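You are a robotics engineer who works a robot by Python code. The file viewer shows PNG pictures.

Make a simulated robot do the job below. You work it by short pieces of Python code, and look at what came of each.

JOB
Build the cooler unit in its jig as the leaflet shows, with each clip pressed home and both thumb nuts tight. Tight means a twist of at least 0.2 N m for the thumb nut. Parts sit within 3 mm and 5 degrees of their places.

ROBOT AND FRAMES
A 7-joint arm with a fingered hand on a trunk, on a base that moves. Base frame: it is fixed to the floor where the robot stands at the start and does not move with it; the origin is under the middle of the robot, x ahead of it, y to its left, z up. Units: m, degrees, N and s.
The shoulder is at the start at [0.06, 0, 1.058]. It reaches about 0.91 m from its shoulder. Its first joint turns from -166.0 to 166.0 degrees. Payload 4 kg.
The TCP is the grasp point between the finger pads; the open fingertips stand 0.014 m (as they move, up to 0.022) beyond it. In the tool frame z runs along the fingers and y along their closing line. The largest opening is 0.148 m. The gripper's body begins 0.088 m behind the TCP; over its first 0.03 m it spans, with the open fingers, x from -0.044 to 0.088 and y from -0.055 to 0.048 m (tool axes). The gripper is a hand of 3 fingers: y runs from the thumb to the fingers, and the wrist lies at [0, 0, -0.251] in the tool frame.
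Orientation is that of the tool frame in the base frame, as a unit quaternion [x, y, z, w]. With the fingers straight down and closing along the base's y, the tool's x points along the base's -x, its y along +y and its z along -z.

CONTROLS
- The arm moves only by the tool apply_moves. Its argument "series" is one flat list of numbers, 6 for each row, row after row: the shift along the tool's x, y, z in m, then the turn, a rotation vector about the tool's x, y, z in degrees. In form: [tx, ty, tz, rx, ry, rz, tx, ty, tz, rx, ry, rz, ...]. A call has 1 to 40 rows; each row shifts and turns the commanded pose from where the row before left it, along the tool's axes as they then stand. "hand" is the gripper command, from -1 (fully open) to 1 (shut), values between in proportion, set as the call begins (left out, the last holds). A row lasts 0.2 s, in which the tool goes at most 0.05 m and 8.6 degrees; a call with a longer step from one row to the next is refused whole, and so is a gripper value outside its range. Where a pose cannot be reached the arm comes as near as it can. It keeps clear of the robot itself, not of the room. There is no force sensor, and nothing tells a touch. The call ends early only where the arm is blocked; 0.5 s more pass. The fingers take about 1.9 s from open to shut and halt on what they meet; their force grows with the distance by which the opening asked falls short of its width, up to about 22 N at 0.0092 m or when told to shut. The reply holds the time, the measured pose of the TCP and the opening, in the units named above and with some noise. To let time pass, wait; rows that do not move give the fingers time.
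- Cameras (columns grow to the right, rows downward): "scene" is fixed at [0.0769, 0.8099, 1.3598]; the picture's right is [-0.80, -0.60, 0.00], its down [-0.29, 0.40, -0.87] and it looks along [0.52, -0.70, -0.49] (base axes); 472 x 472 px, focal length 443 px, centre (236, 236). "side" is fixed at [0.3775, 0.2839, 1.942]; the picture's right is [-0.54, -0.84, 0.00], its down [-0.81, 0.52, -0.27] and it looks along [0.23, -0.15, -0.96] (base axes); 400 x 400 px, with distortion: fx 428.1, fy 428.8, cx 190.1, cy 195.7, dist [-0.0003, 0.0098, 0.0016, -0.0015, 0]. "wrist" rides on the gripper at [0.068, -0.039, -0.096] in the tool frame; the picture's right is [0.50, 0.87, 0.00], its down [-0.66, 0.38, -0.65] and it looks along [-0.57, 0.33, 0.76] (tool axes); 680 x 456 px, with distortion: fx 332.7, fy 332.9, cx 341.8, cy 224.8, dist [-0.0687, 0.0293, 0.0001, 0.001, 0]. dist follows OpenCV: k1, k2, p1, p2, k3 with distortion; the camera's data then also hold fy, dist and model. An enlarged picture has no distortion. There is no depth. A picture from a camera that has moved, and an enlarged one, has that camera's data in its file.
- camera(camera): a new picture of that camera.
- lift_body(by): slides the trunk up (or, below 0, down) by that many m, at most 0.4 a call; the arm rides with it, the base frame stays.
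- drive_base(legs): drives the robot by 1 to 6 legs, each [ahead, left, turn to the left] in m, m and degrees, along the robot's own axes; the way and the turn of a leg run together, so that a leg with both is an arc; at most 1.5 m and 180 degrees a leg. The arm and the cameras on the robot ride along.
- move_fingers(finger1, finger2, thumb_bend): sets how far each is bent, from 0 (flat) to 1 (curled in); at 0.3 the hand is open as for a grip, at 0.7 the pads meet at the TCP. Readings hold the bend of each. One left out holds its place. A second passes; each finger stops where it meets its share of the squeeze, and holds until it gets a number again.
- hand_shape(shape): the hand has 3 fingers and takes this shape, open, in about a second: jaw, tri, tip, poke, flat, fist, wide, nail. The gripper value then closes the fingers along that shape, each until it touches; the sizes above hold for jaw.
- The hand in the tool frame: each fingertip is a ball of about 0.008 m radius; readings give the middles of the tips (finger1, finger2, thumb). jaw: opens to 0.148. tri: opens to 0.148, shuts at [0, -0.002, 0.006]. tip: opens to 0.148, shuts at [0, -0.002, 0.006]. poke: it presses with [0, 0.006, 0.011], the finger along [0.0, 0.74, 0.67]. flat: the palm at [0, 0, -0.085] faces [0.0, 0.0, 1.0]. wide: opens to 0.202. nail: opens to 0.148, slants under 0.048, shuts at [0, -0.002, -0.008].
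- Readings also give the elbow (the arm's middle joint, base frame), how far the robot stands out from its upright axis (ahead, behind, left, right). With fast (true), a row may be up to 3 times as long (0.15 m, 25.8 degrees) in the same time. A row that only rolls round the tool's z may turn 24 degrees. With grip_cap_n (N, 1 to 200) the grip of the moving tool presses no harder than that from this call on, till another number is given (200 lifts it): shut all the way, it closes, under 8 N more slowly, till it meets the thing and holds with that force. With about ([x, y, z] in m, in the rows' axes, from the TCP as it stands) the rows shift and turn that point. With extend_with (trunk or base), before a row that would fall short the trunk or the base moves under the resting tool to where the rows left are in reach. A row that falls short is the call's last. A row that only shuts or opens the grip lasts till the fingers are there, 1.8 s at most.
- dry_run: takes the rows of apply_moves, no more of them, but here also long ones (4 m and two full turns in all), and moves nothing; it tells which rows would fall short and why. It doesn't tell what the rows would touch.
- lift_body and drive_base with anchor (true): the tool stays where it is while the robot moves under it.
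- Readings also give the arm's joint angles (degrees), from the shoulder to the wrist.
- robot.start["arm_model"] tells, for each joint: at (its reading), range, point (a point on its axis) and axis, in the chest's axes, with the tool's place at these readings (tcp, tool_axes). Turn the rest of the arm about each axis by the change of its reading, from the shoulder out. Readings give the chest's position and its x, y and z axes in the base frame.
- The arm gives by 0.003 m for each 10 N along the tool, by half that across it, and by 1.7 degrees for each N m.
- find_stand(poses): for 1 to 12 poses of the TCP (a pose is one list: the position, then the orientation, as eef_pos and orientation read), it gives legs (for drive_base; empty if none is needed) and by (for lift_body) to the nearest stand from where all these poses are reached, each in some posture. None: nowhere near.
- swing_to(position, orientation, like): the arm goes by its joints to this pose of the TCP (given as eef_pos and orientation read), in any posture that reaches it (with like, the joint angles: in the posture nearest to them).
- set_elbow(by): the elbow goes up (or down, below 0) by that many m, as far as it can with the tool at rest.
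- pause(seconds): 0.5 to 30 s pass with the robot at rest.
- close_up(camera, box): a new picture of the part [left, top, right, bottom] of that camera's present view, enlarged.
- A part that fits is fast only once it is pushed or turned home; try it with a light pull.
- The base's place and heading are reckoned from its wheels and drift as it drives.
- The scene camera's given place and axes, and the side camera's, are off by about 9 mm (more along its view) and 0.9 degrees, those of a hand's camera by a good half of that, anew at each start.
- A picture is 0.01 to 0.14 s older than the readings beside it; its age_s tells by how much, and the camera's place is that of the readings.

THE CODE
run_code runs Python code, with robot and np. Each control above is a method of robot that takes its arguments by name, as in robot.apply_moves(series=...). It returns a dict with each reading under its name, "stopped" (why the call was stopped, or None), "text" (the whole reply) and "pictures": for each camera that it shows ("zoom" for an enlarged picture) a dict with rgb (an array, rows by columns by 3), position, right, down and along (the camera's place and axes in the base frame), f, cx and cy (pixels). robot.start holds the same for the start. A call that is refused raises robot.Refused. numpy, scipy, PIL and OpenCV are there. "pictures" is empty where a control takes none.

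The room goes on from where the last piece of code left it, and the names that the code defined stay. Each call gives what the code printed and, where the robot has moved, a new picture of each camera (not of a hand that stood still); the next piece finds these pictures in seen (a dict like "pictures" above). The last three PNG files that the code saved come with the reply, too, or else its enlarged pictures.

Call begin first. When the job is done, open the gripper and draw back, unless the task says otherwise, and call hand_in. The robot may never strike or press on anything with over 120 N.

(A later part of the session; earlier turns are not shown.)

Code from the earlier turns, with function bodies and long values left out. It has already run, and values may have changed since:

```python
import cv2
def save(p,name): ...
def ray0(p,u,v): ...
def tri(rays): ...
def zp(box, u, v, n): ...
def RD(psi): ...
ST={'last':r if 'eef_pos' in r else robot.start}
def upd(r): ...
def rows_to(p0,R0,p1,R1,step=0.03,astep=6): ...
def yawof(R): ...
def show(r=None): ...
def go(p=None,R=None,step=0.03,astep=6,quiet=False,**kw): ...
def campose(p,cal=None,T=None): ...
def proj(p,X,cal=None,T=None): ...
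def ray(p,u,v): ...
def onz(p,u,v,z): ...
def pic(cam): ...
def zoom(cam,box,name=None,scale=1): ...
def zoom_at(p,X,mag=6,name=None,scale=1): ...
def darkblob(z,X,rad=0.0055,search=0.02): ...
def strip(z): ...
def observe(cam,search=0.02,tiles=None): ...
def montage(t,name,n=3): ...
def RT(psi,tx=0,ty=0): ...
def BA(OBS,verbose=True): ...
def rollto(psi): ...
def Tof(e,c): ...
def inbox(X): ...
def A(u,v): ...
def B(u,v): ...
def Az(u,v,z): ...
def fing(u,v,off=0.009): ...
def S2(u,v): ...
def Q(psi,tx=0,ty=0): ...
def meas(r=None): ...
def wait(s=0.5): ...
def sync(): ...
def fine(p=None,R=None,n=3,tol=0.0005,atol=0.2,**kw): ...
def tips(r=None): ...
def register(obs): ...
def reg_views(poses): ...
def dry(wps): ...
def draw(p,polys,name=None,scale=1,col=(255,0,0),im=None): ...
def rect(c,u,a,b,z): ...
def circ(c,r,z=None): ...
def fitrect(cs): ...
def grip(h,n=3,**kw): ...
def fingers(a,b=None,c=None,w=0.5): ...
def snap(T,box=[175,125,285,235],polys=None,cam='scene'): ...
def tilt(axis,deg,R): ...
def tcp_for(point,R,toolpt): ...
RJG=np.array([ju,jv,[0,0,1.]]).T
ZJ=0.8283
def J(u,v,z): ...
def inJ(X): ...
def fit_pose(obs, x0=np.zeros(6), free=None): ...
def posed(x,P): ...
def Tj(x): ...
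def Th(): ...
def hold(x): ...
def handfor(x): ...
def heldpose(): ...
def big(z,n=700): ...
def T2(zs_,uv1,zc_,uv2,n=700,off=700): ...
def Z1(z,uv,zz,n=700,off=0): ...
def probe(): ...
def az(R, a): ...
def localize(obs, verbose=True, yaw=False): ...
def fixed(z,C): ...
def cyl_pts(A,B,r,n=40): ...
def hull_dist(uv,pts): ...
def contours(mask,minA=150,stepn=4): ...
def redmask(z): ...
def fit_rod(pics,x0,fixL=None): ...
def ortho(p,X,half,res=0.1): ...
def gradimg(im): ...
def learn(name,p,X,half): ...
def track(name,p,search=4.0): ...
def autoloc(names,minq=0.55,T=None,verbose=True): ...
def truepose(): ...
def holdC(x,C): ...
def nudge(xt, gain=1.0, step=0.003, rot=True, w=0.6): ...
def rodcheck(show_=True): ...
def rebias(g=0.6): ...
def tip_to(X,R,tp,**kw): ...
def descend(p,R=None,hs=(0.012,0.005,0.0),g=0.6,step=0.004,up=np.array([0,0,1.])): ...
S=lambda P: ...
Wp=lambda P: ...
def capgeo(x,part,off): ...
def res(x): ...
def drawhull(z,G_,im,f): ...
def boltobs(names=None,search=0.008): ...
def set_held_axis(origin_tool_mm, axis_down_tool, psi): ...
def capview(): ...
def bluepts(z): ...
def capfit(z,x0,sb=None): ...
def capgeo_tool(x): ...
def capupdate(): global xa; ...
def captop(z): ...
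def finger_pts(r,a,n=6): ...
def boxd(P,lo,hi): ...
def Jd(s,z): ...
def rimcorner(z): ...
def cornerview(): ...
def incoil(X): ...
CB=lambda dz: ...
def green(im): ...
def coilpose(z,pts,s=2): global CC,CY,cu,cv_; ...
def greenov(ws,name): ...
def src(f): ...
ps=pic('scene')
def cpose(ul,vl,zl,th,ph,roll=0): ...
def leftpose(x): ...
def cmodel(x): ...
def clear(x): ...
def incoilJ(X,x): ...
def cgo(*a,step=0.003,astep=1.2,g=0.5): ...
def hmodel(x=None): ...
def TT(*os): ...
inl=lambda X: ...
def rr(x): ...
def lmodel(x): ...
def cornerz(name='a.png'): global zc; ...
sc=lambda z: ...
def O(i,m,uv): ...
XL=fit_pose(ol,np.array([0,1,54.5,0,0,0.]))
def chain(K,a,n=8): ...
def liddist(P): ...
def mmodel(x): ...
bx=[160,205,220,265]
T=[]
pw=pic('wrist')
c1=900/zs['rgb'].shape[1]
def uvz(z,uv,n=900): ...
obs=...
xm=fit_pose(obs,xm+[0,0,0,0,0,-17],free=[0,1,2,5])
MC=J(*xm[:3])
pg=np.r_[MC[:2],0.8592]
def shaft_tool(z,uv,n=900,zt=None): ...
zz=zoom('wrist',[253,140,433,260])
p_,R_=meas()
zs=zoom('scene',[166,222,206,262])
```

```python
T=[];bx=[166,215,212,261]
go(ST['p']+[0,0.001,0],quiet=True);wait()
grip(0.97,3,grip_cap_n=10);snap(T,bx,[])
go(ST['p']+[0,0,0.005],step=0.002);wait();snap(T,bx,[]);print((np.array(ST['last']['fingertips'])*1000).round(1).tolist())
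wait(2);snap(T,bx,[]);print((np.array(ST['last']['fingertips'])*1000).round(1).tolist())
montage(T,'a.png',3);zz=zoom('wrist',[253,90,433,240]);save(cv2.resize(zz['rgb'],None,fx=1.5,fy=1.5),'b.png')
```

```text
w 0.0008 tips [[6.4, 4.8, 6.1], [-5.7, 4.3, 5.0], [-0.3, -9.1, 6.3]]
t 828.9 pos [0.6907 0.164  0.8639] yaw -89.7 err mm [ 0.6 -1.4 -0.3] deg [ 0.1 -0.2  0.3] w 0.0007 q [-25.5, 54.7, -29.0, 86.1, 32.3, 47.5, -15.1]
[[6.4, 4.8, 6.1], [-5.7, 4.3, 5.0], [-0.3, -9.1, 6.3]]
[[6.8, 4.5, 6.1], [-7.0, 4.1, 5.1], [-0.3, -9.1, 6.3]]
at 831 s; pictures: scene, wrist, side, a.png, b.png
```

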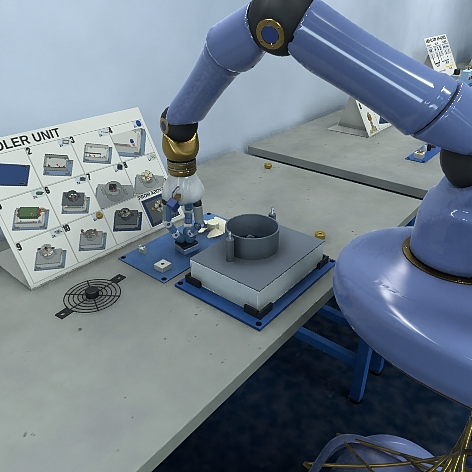

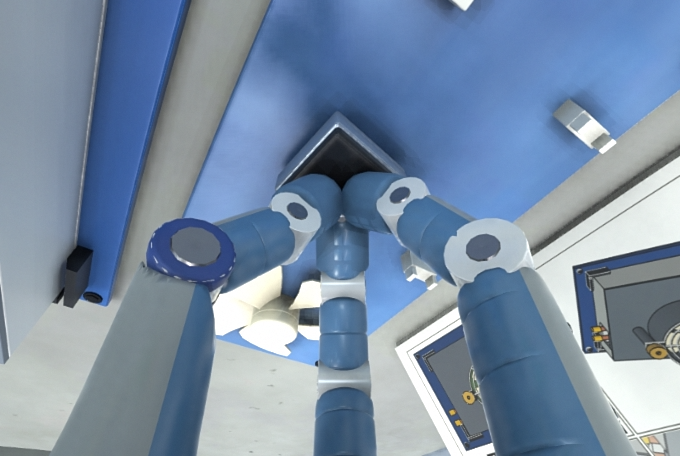

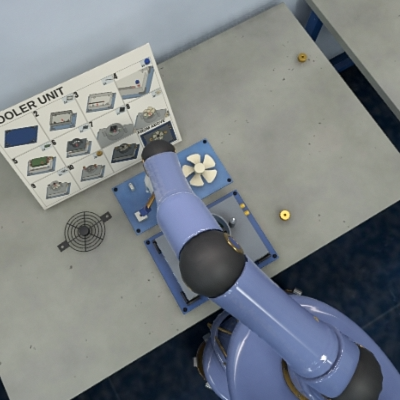

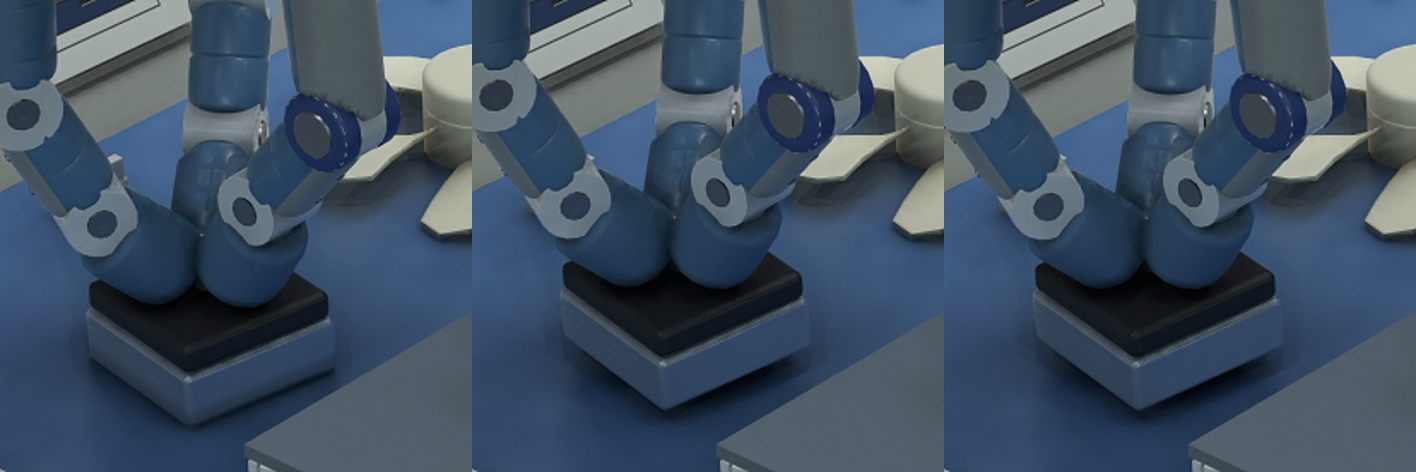

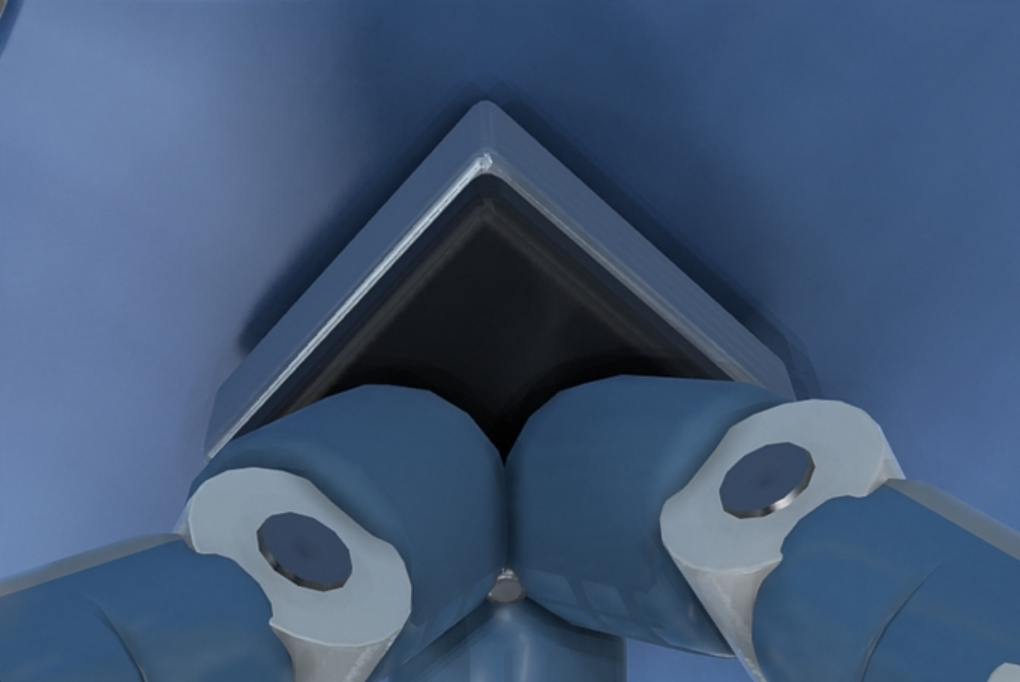

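```python
z0=zz;p0=ST['p'].copy()
go(p0+[-0.008,-0.01,0.002],RD(-85),step=0.01,quiet=True);go(p0+[0.003,-0.004,0.004],RD(-80),step=0.01,quiet=True);wait(1.0);show()
print((np.array(ST['last']['fingertips'])*1000).round(1).tolist())
zz=zoom('wrist',[253,90,433,240]);save(np.hstack([z0['rgb'],zz['rgb']]),'c.png')
save(cv2.resize(zz['rgb'],None,fx=1.5,fy=1.5),'b.png')
zs=zoom('scene',[168,220,208,260]);save(big(zs,900),'a.png')
```

```text
t 834.2 pos [0.6944 0.1603 0.8699] yaw -80.3 err mm [ 1.3 -1.1  1.7] deg [-0.1 -0.1 -0.3] w 0.0 q [-23.6, 54.0, -26.9, 85.1, 29.5, 47.9, -23.0]
[[6.8, 4.5, 6.1], [-6.7, 3.0, 4.7], [-0.5, -7.3, 5.9]]
at 834 s; pictures: scene, wrist, side, c.png, b.png, a.png
```

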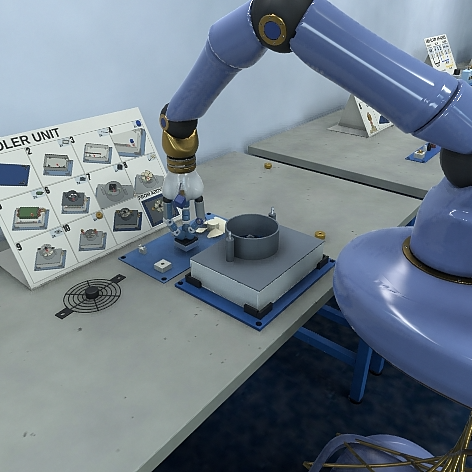

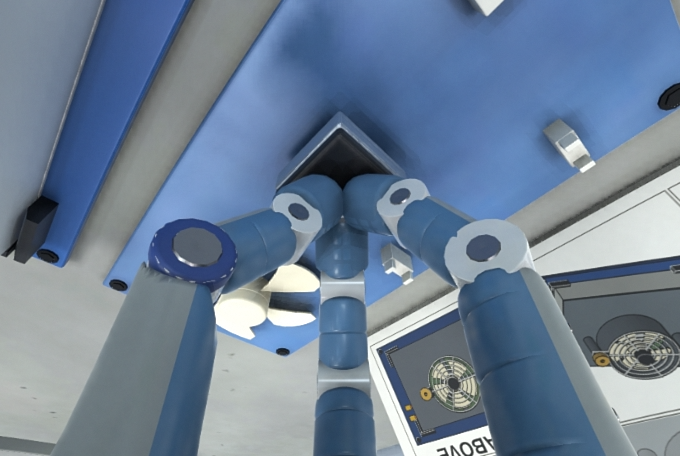

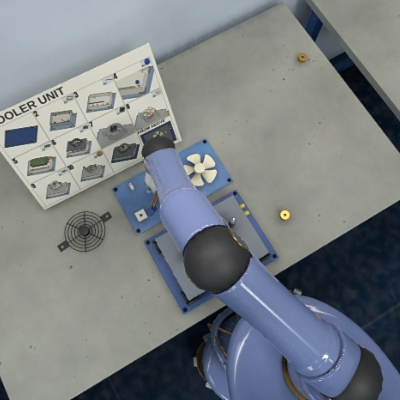

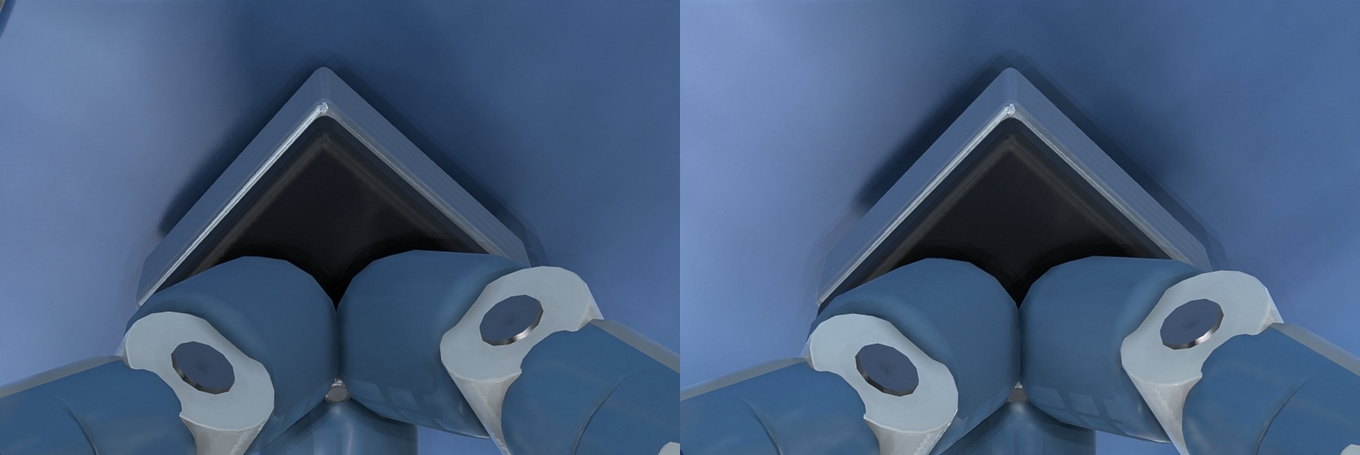

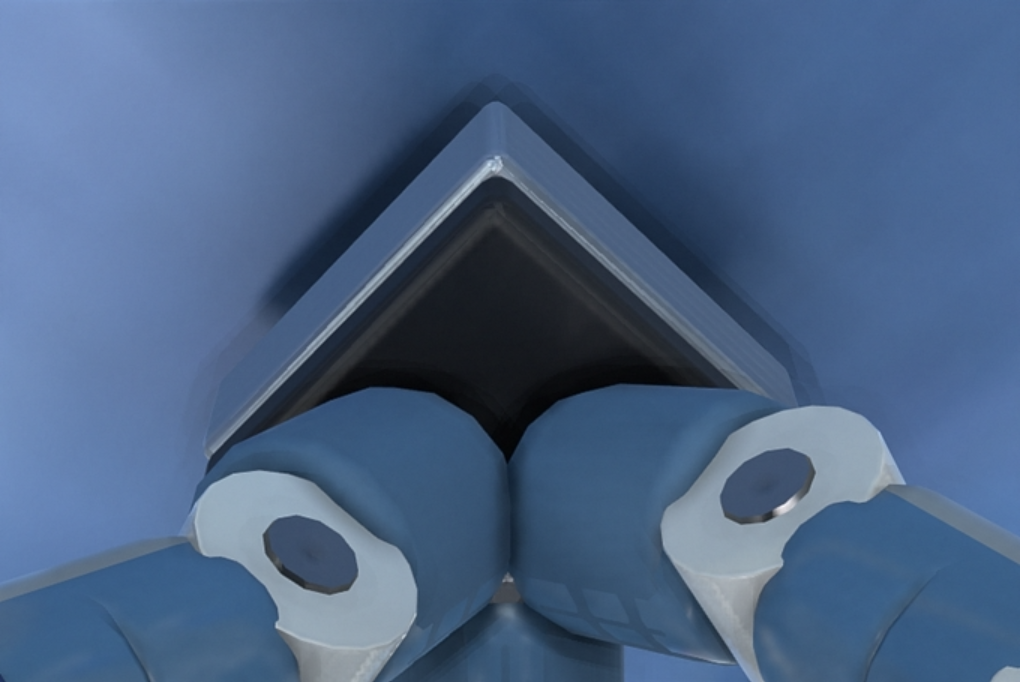

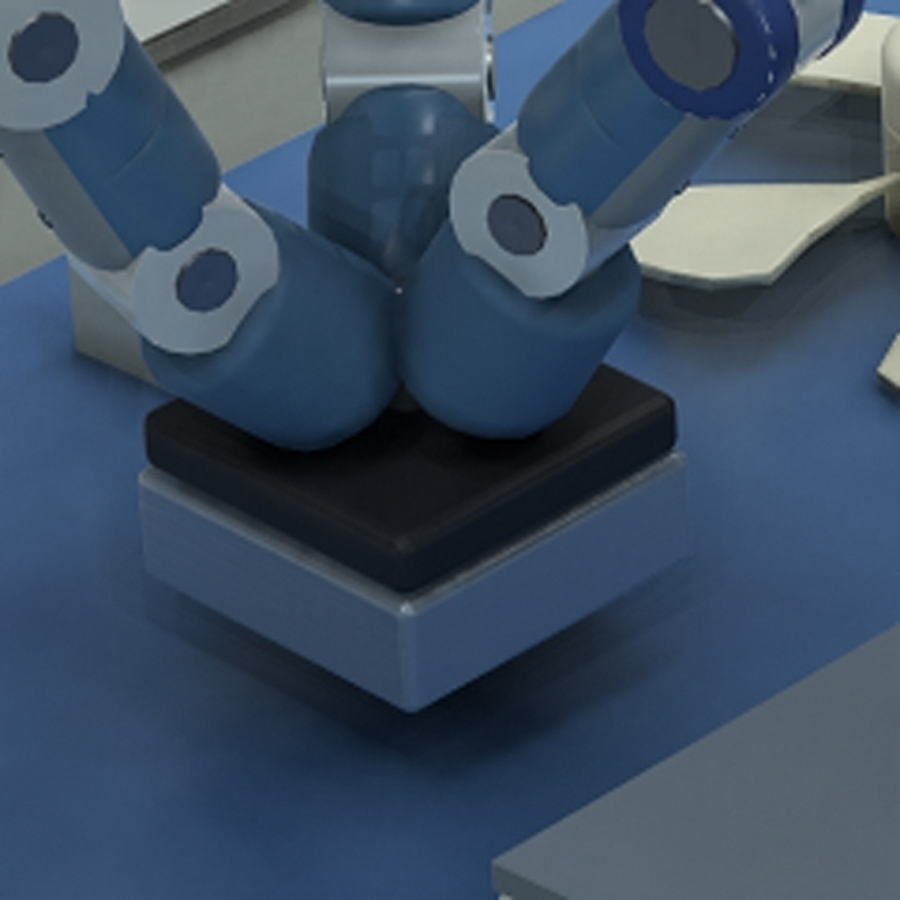

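```python
c1=900/zs['rgb'].shape[1];a=19.6
obs=[(zz,1.5,(-a,-a,0),(497,100)),(zz,1.5,(-a,-a,13),(497,163)),(zz,1.5,(a,-a,13),(206,457)),(zz,1.5,(0,0,34.2),(508,592)),
(zs,c1,(-a,-a,0),(411,713)),(zs,c1,(a,-a,0),(688,556)),(zs,c1,(-a,a,0),(143,567)),(zs,c1,(-a,-a,13),(407,608)),(zs,c1,(a,-a,13),(685,456)),(zs,c1,(-a,a,13),(139,474))]
xm=fit_pose(obs,np.r_[inJ(meas()[0])[:2],5,0,0,0]);hold(xm);print((ST['held'][:3,3]*1000).round(1))
XT=np.array([-0.6,20.7,55.1,0,0,0.]);pt,Rt=handfor(XT);print(pt,yawof(Rt),Rt[:,2])
z1=zz
go([ST['p'][0],ST['p'][1],0.985],step=0.01,quiet=True)
zz=zoom('wrist',[253,90,433,240]);za=zz
go([pt[0],pt[1],0.985],Rt,step=0.012,astep=2);wait()
zz=zoom('wrist',[253,90,433,240]);save(np.hstack([z1['rgb'],za['rgb'],zz['rgb']]),'c.png')
pw=pic('wrist');draw(pw,mmodel(XT)[1:2]+lmodel(XL)[1:],'a.png',scale=2)
```

```text
pose [-26.18 187.41   6.92   2.38  -1.62  -1.68] res [-0.  -0.  -0.1 -0.3 -0.4  0.4 -0.2  0.6 -0.1  0.7  0.3  0.4 -0.2  0.7 -0.3  0.2  0.2 -0.4 -0.6 -0.8]
[-0.6 -0.  34.7]
[0.5282 0.1402 0.9181] -78.6236798893267 [-0.0392  0.0279 -0.9988]
t 840.3 pos [0.5287 0.1382 0.9852] yaw -78.5 err mm [ 0.5 -2.   0.2] deg [-0.4  0.2  0.1] w 0.0004 q [-35.1, 21.0, -35.3, 120.6, 18.7, 46.1, -23.1]
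at 841 s; pictures: scene, wrist, side, a.png
```

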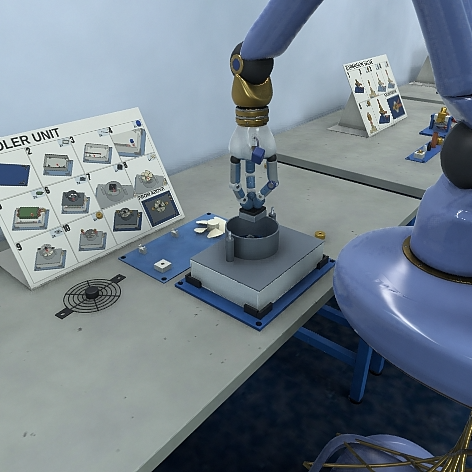

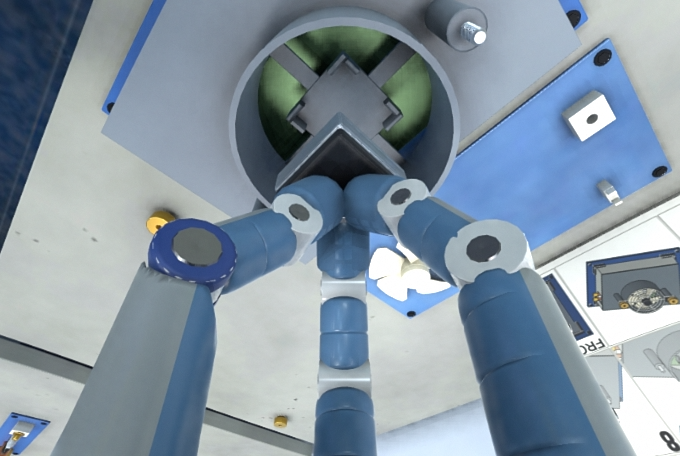

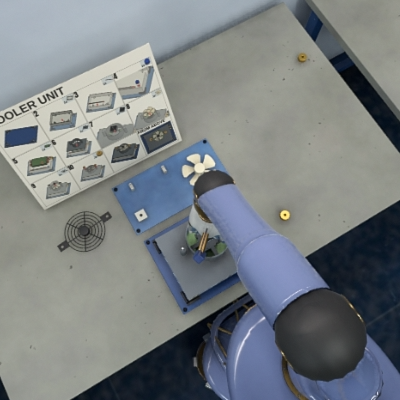

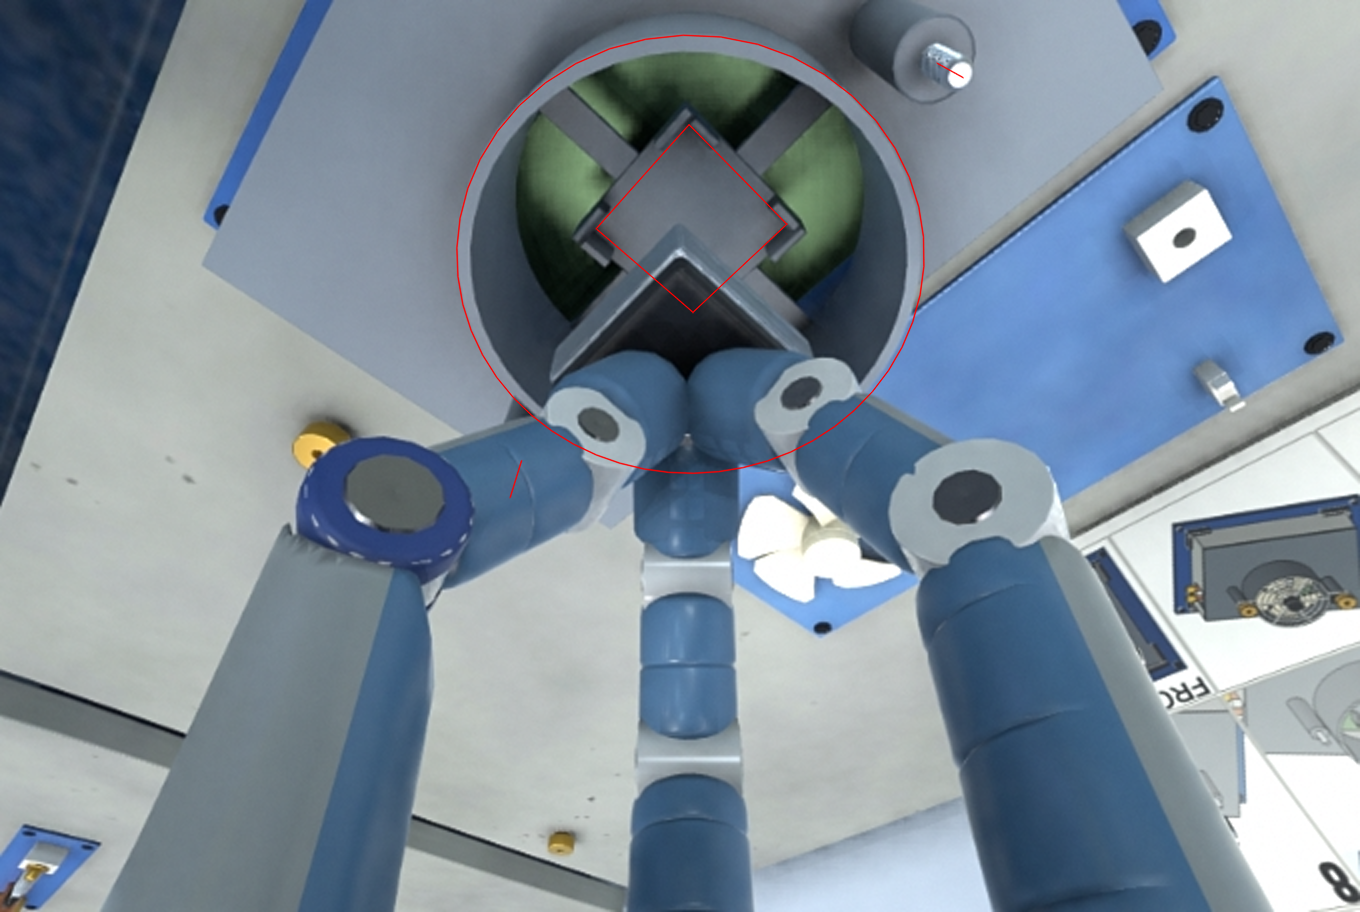

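```python
print(heldpose())
zs=zoom_at(ps,J(*heldpose()[:3])+[0,0,0.01],12);draw(zs,mmodel(heldpose())[:2],'a.png',scale=900/zs['rgb'].shape[1])
descend(pt,Rt,hs=(0.04,0.022,0.013),g=0.7,step=0.006);print(heldpose())
zz=zoom('wrist',[243,70,443,215]);im=draw(zz,mmodel(heldpose())[1:2],scale=2);draw(zz,mmodel(XT)[1:2],'b.png',scale=2,col=(0,255,0),im=im)
```

```text
[  1.5   21.   122.4   -0.3   -0.4    0.12]
t 845.7 pos [0.5278 0.1384 0.9318] yaw -78.5 err mm [-0.4 -1.8  0.7] deg [ 0.1 -0.   0.1] w 0.0003 q [-31.9, 27.7, -31.9, 123.1, 26.4, 38.2, -29.8]
[ 1.2  20.4  68.8   0.05  0.06  0.1 ]
at 846 s; pictures: scene, wrist, side, a.png, b.png
```

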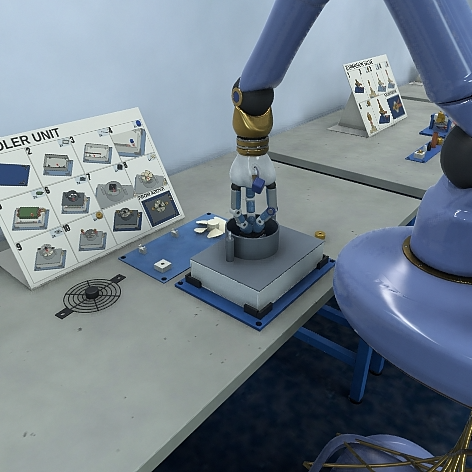

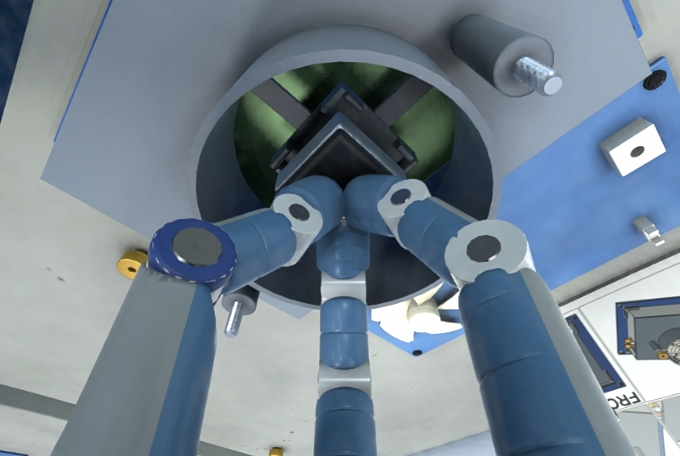

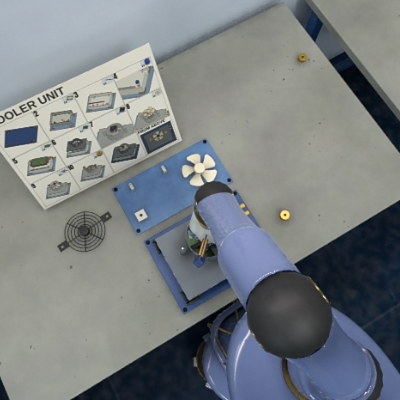

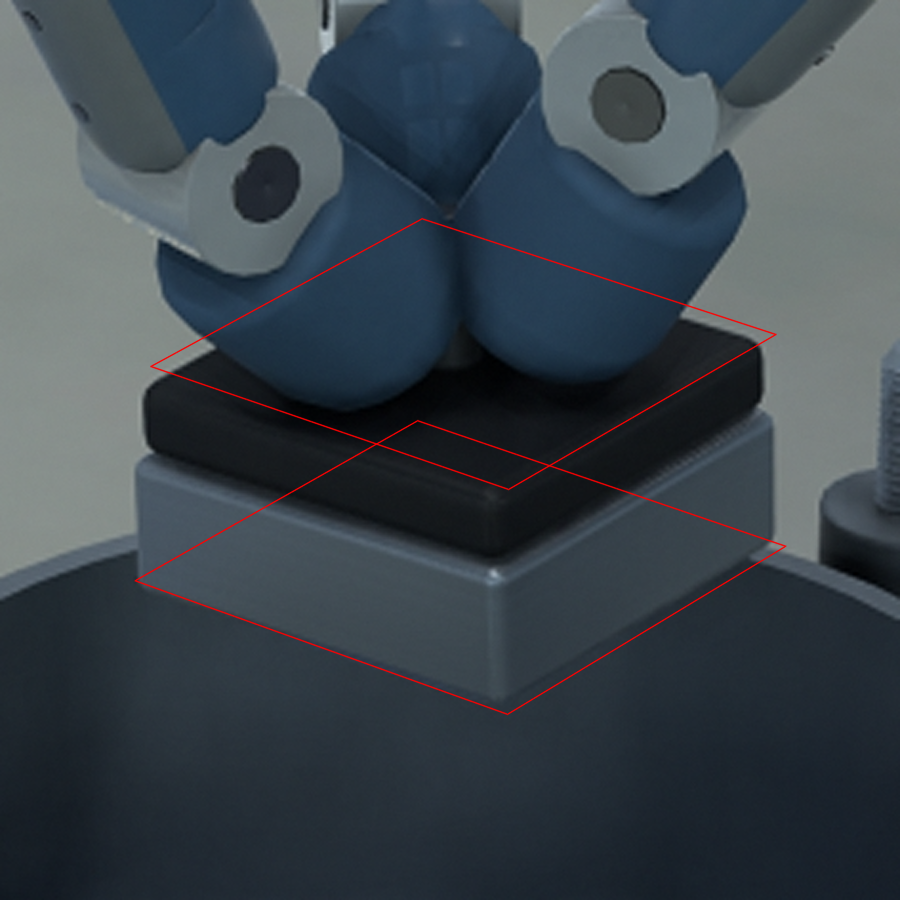

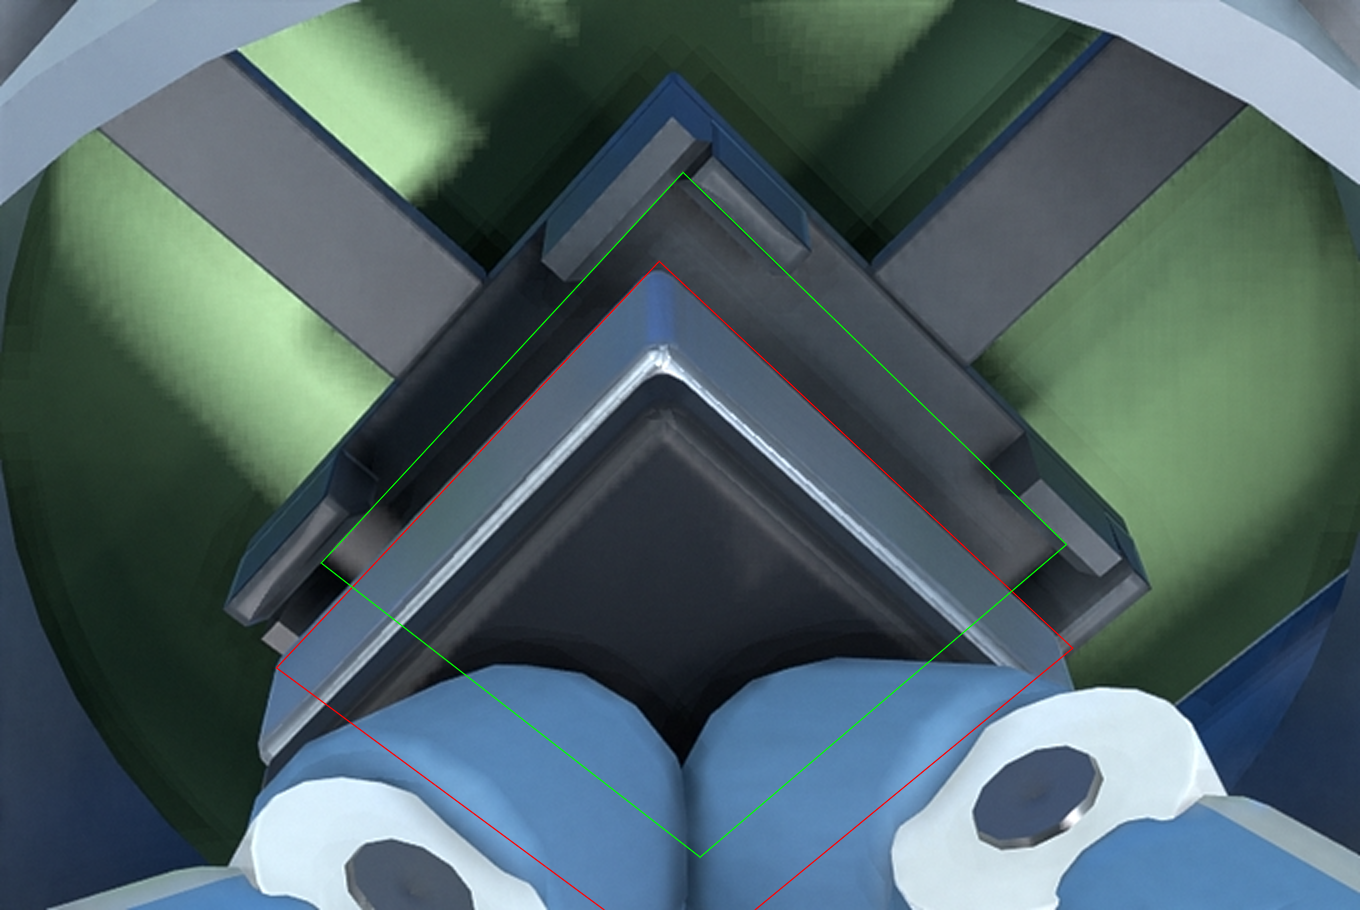

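```python
for zg in (61.5,63,64.5):
    G=np.array([inJ(onz(zz,u/2,v/2,ZJ+zg/1000)) for u,v in [(673,117),(222,608),(1152,587)]]);print(zg,G[:,:2].tolist(),'centre',(G[1]+G[2])[:2]/2)
G=np.array([inJ(onz(zz,u/2,v/2,ZJ+0.0551)) for u,v in [(487,276),(395,381),(871,266),(973,364)]]);print('arms',G[:,:2].tolist(),'u',G[:2,0].mean(),'v',G[2:,1].mean())
```

```text
61.5 [[-24.1, -3.5], [24.1, -3.8], [-24.2, 44.7]] centre [-0.05 20.45]
63 [[-24.4, -3.8], [23.3, -4.1], [-24.5, 43.8]] centre [-0.6  19.85]
64.5 [[-24.7, -4.1], [22.4, -4.4], [-24.8, 43.0]] centre [-1.2 19.3]
arms [[-6.2, -4.3], [4.2, -4.2], [-24.9, 14.5], [-25.1, 24.9]] u -1.0 v 19.7
at 846 s; pictures: none, as the robot has not moved
```

```python
go(ST['p']+RJG@np.array([-0.002,-0.0006,-0.004]),step=0.002,quiet=True);wait();print(heldpose())
zz=zoom('wrist',[243,70,443,215]);save(cv2.resize(zz['rgb'],None,fx=2,fy=2,interpolation=cv2.INTER_CUBIC),'b.png')
```

```text
[-2.7  20.1  65.6   0.05  0.06  0.1 ]
at 847 s; pictures: scene, wrist, side, b.png
```

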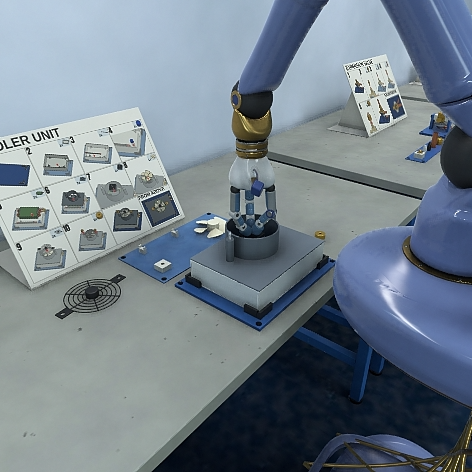

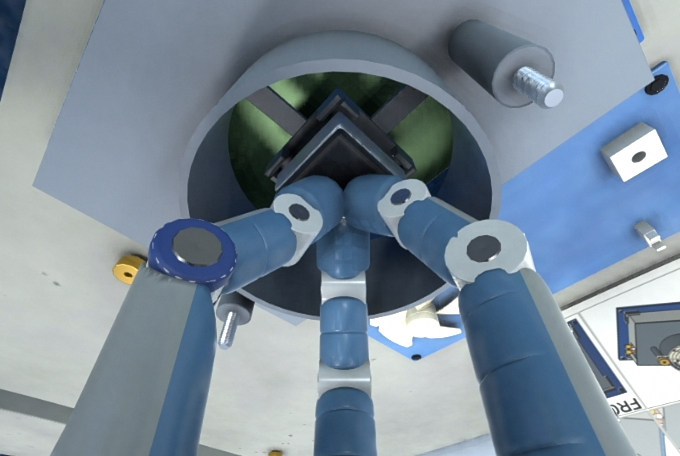

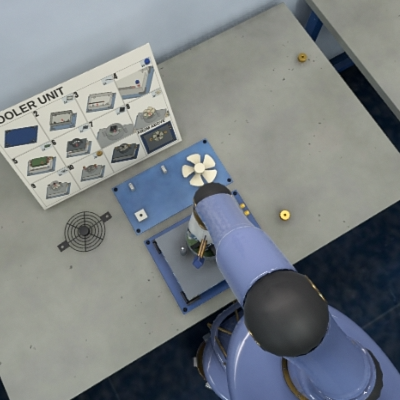

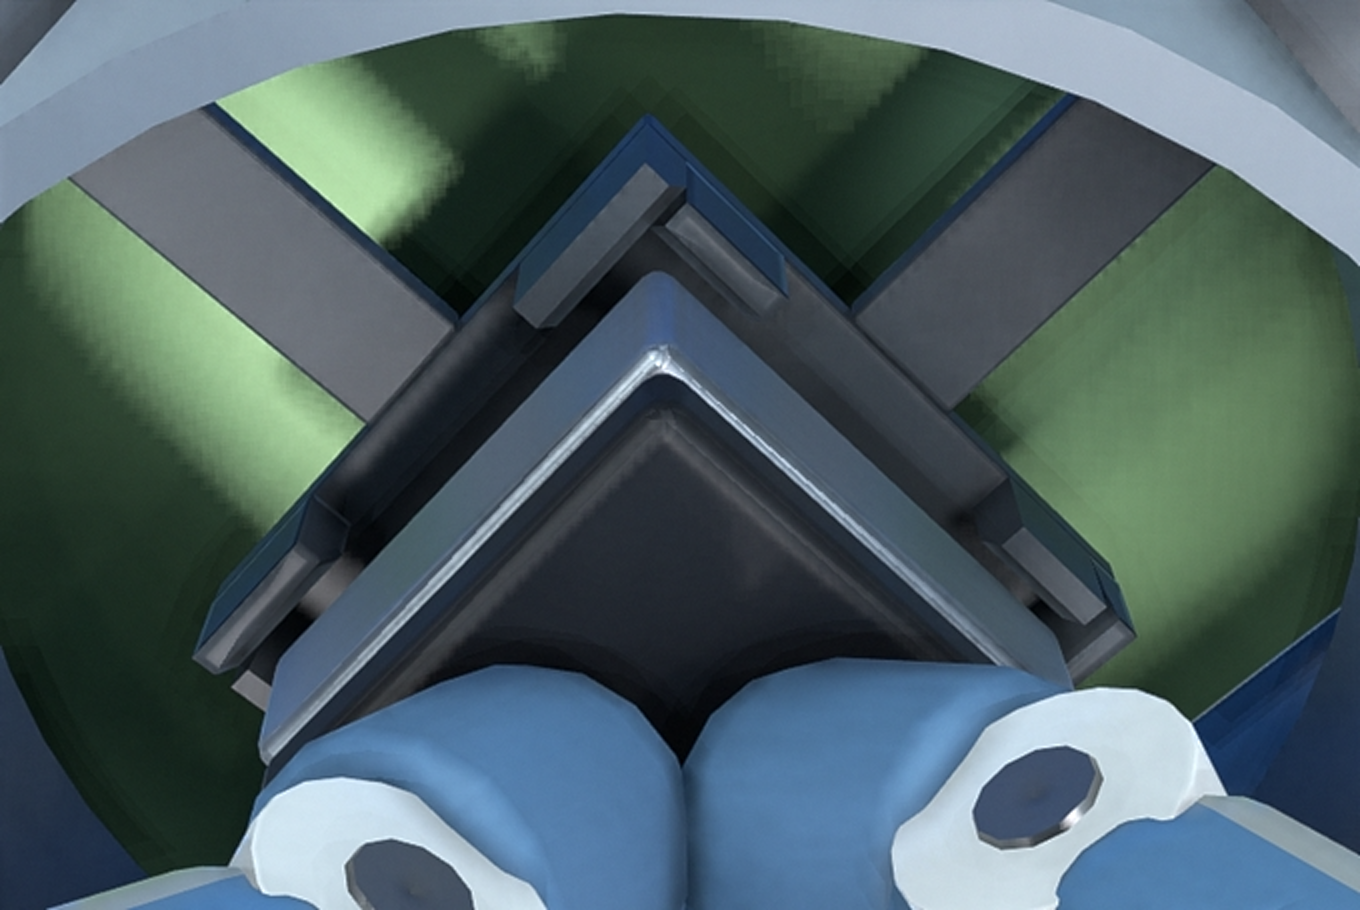

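```python
G=np.array([inJ(onz(zz,u/2,v/2,ZJ+0.0551)) for u,v in [(459,323),(366,424),(855,316),(951,410)]]);cc=np.array([G[:2,0].mean(),G[2:,1].mean()]);print(cc)
G=np.array([inJ(onz(zz,u/2,v/2,ZJ+0.063)) for u,v in [(646,163),(193,657),(1137,632)]]);c2=(G[1]+G[2])[:2]/2;print(c2)
print('motor corner by image',inJ(onz(zz,658/2,268/2,J(*heldpose()[:3])[2]))[:2]+19.6)
d=(cc+c2)/2-(inJ(onz(zz,658/2,268/2,J(*heldpose()[:3])[2]))[:2]+19.6);print(d)
go(ST['p']+RJG@np.r_[d*0.0006,-0.004],step=0.002,quiet=True);wait();print(heldpose());T=[zoom('wrist',[243,70,443,215])['rgb']]
go(ST['p']+[0,0,-0.003],step=0.002,quiet=True);wait();print(heldpose());T+=[zoom('wrist',[243,70,443,215])['rgb']]
montage(T,'b.png',2)
```

```text
[-1.4 21.7]
[-1.15 21.75]
motor corner by image [-1.8 21.9]
[ 0.525 -0.175]
[-1.4  19.8  60.1   0.05  0.06  0.1 ]
[-1.8  21.1  57.4   0.05  0.06  0.1 ]
at 850 s; pictures: scene, wrist, side, b.png
```

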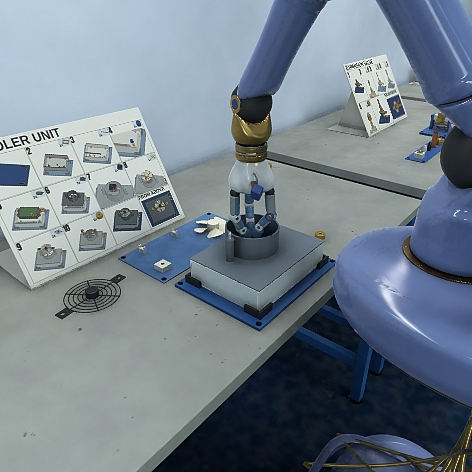

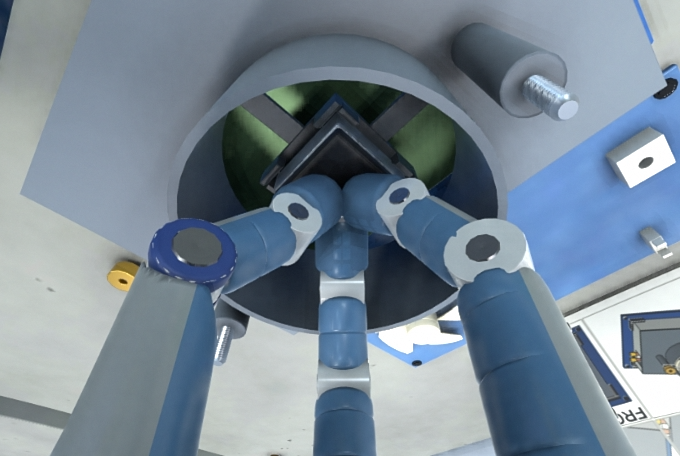

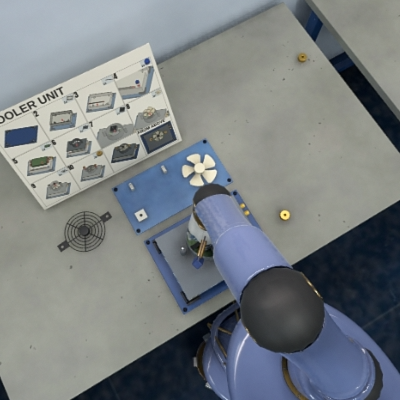

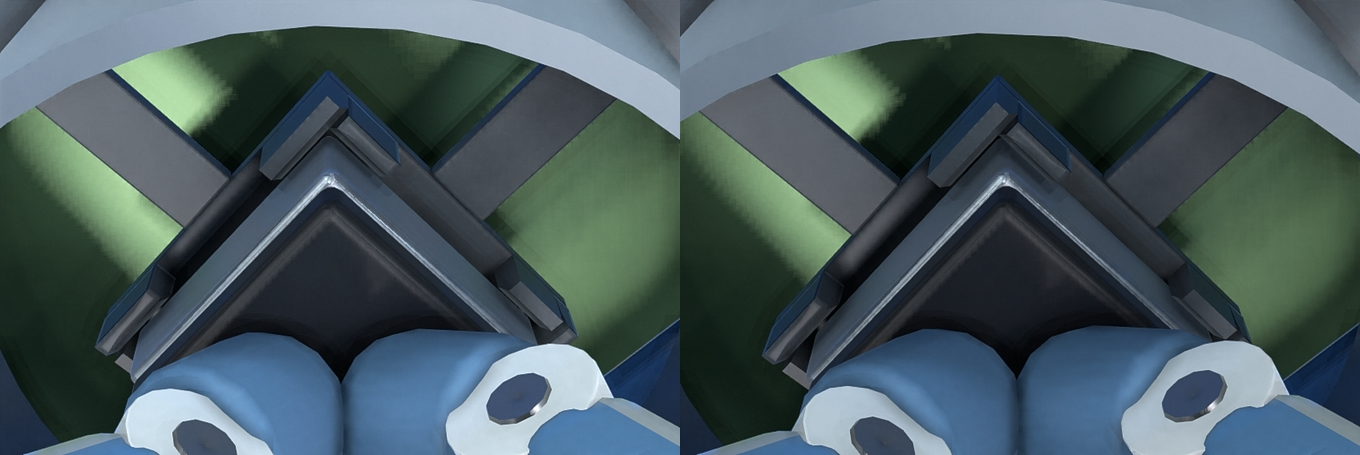

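```python
T=[];p0=ST['p'].copy();zb=[243,70,443,215]
for dz in (-0.003,-0.007,-0.012):
    r=go(p0+[0,0,dz],step=0.002,quiet=True);wait();print(dz,heldpose(),(np.array(ST['last']['fingertips'])*1000).round(1).tolist(),r['stopped']);T+=[zoom('wrist',zb)['rgb']]
go(p0+[0,0,0.001],step=0.002,quiet=True);wait();print(heldpose(),(np.array(ST['last']['fingertips'])*1000).round(1).tolist());T+=[zoom('wrist',zb)['rgb']]
montage(T,'b.png',2);cornerz('a.png')
```

```text
-0.003 [-2.2  18.7  55.4   0.05  0.06  0.1 ] [[5.1, 4.1, 5.5], [-6.9, 2.2, 5.4], [-0.5, -7.3, 5.9]] None
-0.007 [-2.3  18.7  54.9  -0.11  0.03  0.11] [[5.1, 4.1, 5.5], [-6.9, 2.2, 5.4], [-0.5, -7.3, 5.9]] None
-0.012 [-2.6  20.2  55.6   0.3   0.01  0.1 ] [[6.2, 4.1, 5.5], [-6.9, 2.2, 5.4], [-0.5, -7.3, 5.9]] None
[-1.6  20.6  56.4   0.14 -0.01  0.1 ] [[5.9, 4.0, 5.8], [-6.9, 2.2, 5.4], [-0.3, -8.2, 5.4]]
at 855 s; pictures: scene, wrist, side, b.png, a.png
```

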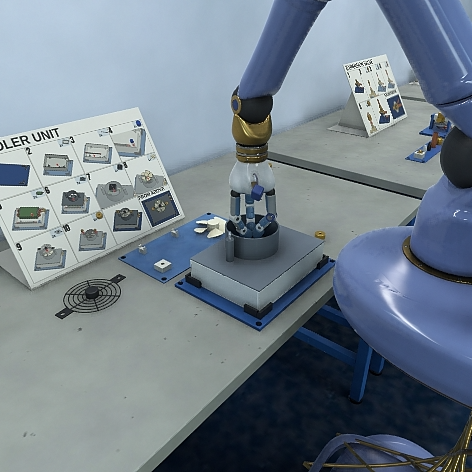

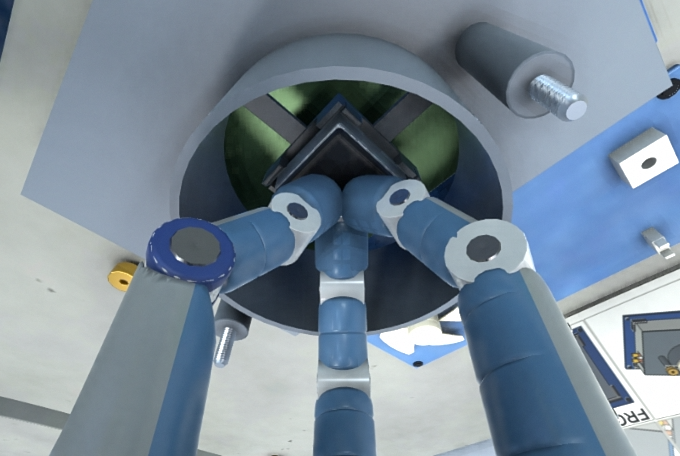

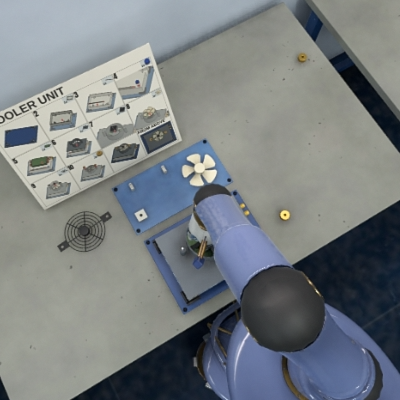

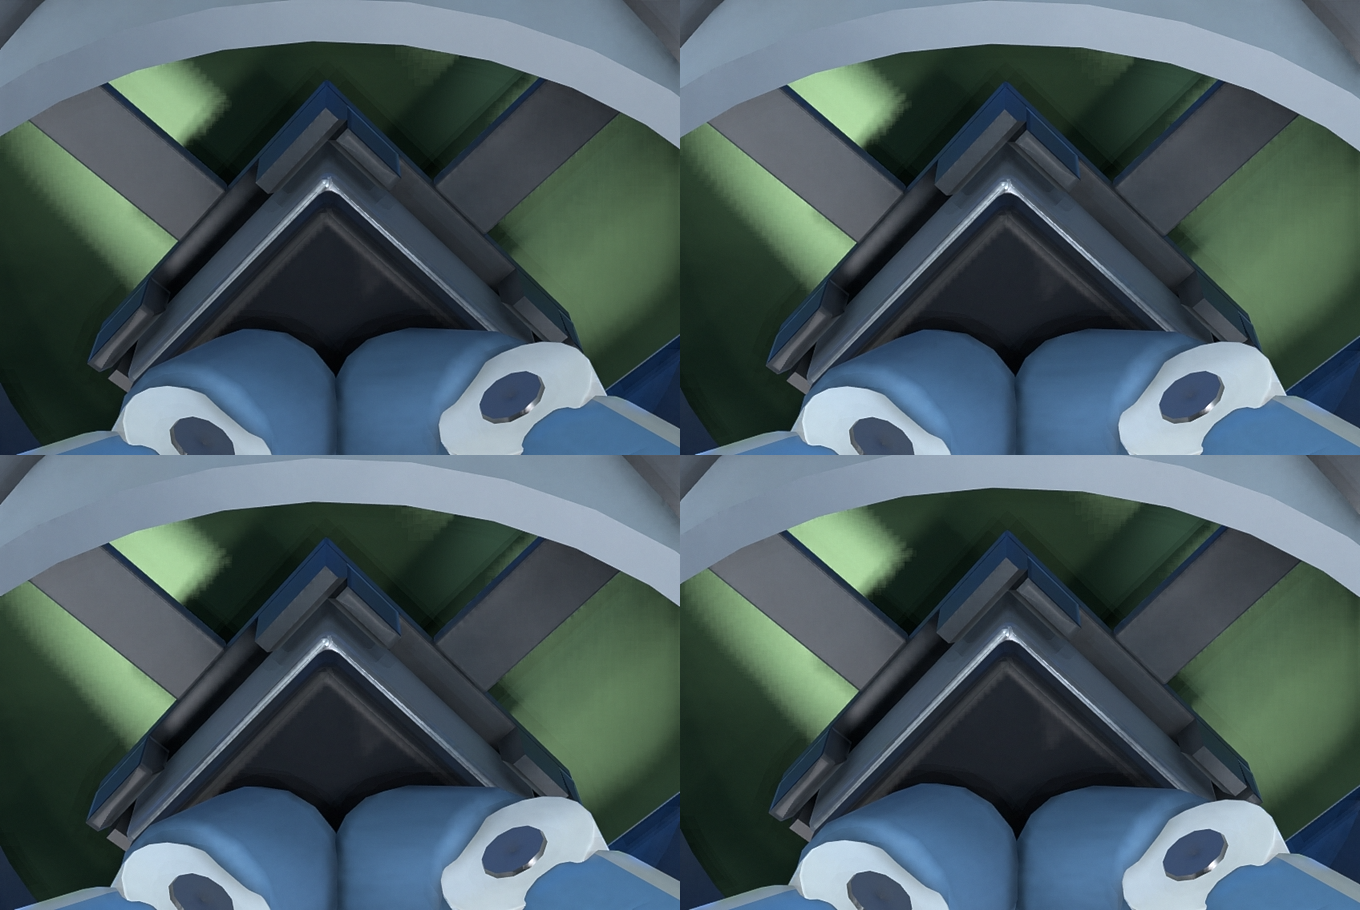

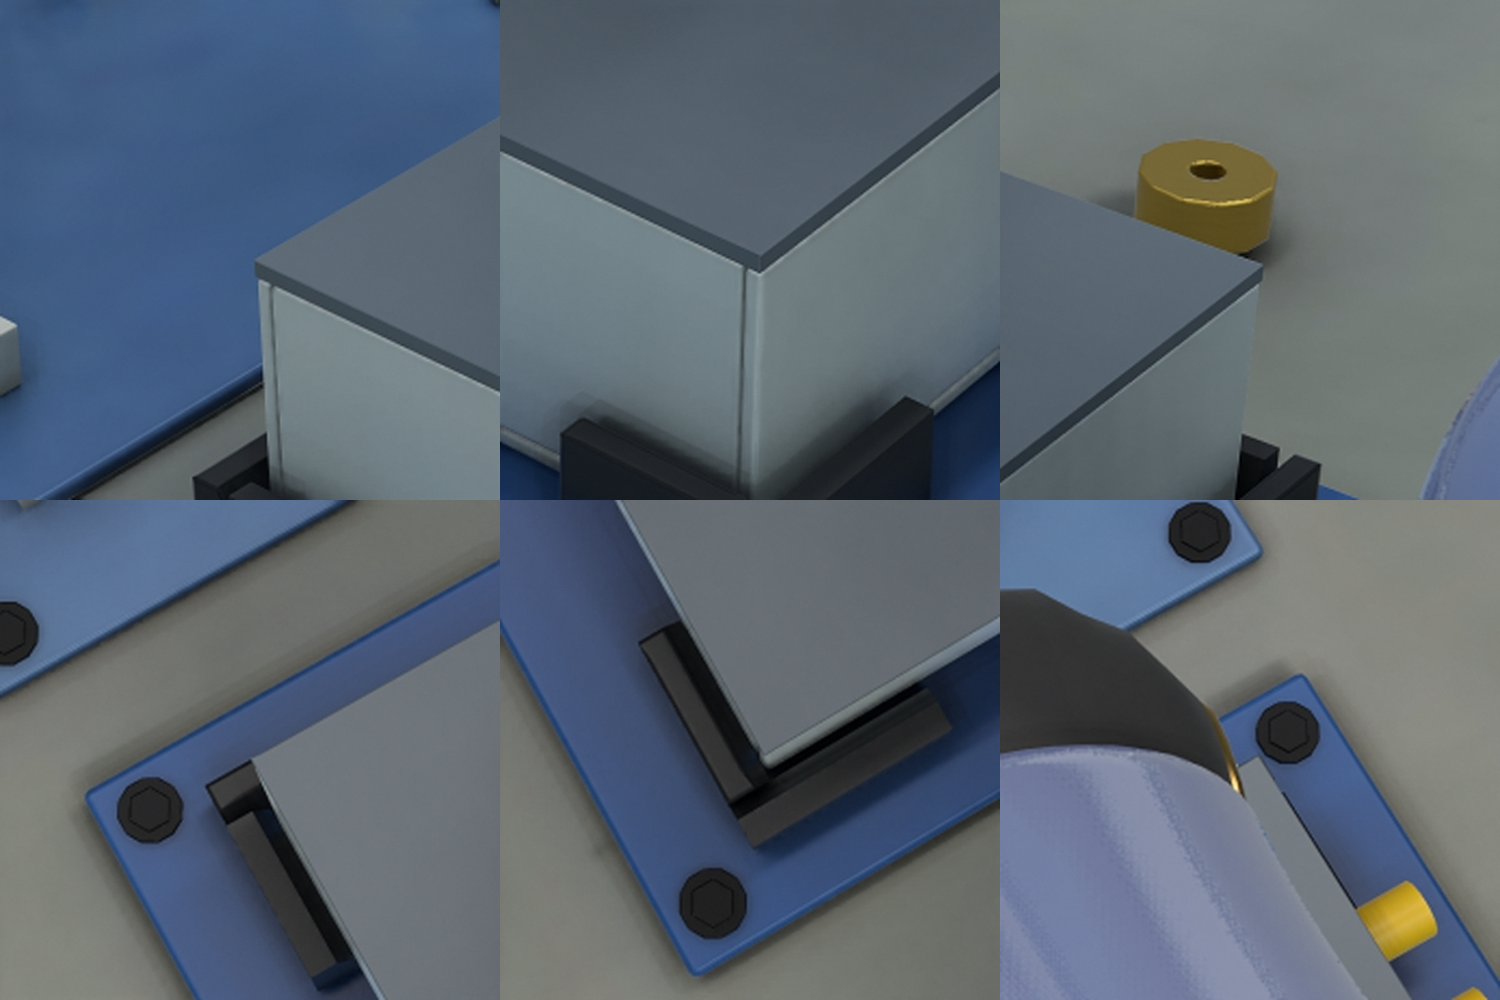

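```python
T=T[-1:]
go(p0+[0,0,0.004],step=0.0015,quiet=True);wait();print(heldpose(),(np.array(ST['last']['fingertips'])*1000).round(1).tolist());T+=[zoom('wrist',zb)['rgb']]
montage(T,'b.png',2);cornerz('a.png')
```

```text
[-2.5  20.3  59.8   0.14 -0.01  0.1 ] [[7.8, 4.1, 6.6], [-5.5, 3.3, 4.8], [-0.3, -8.2, 5.4]]
at 857 s; pictures: scene, wrist, side, b.png, a.png
```

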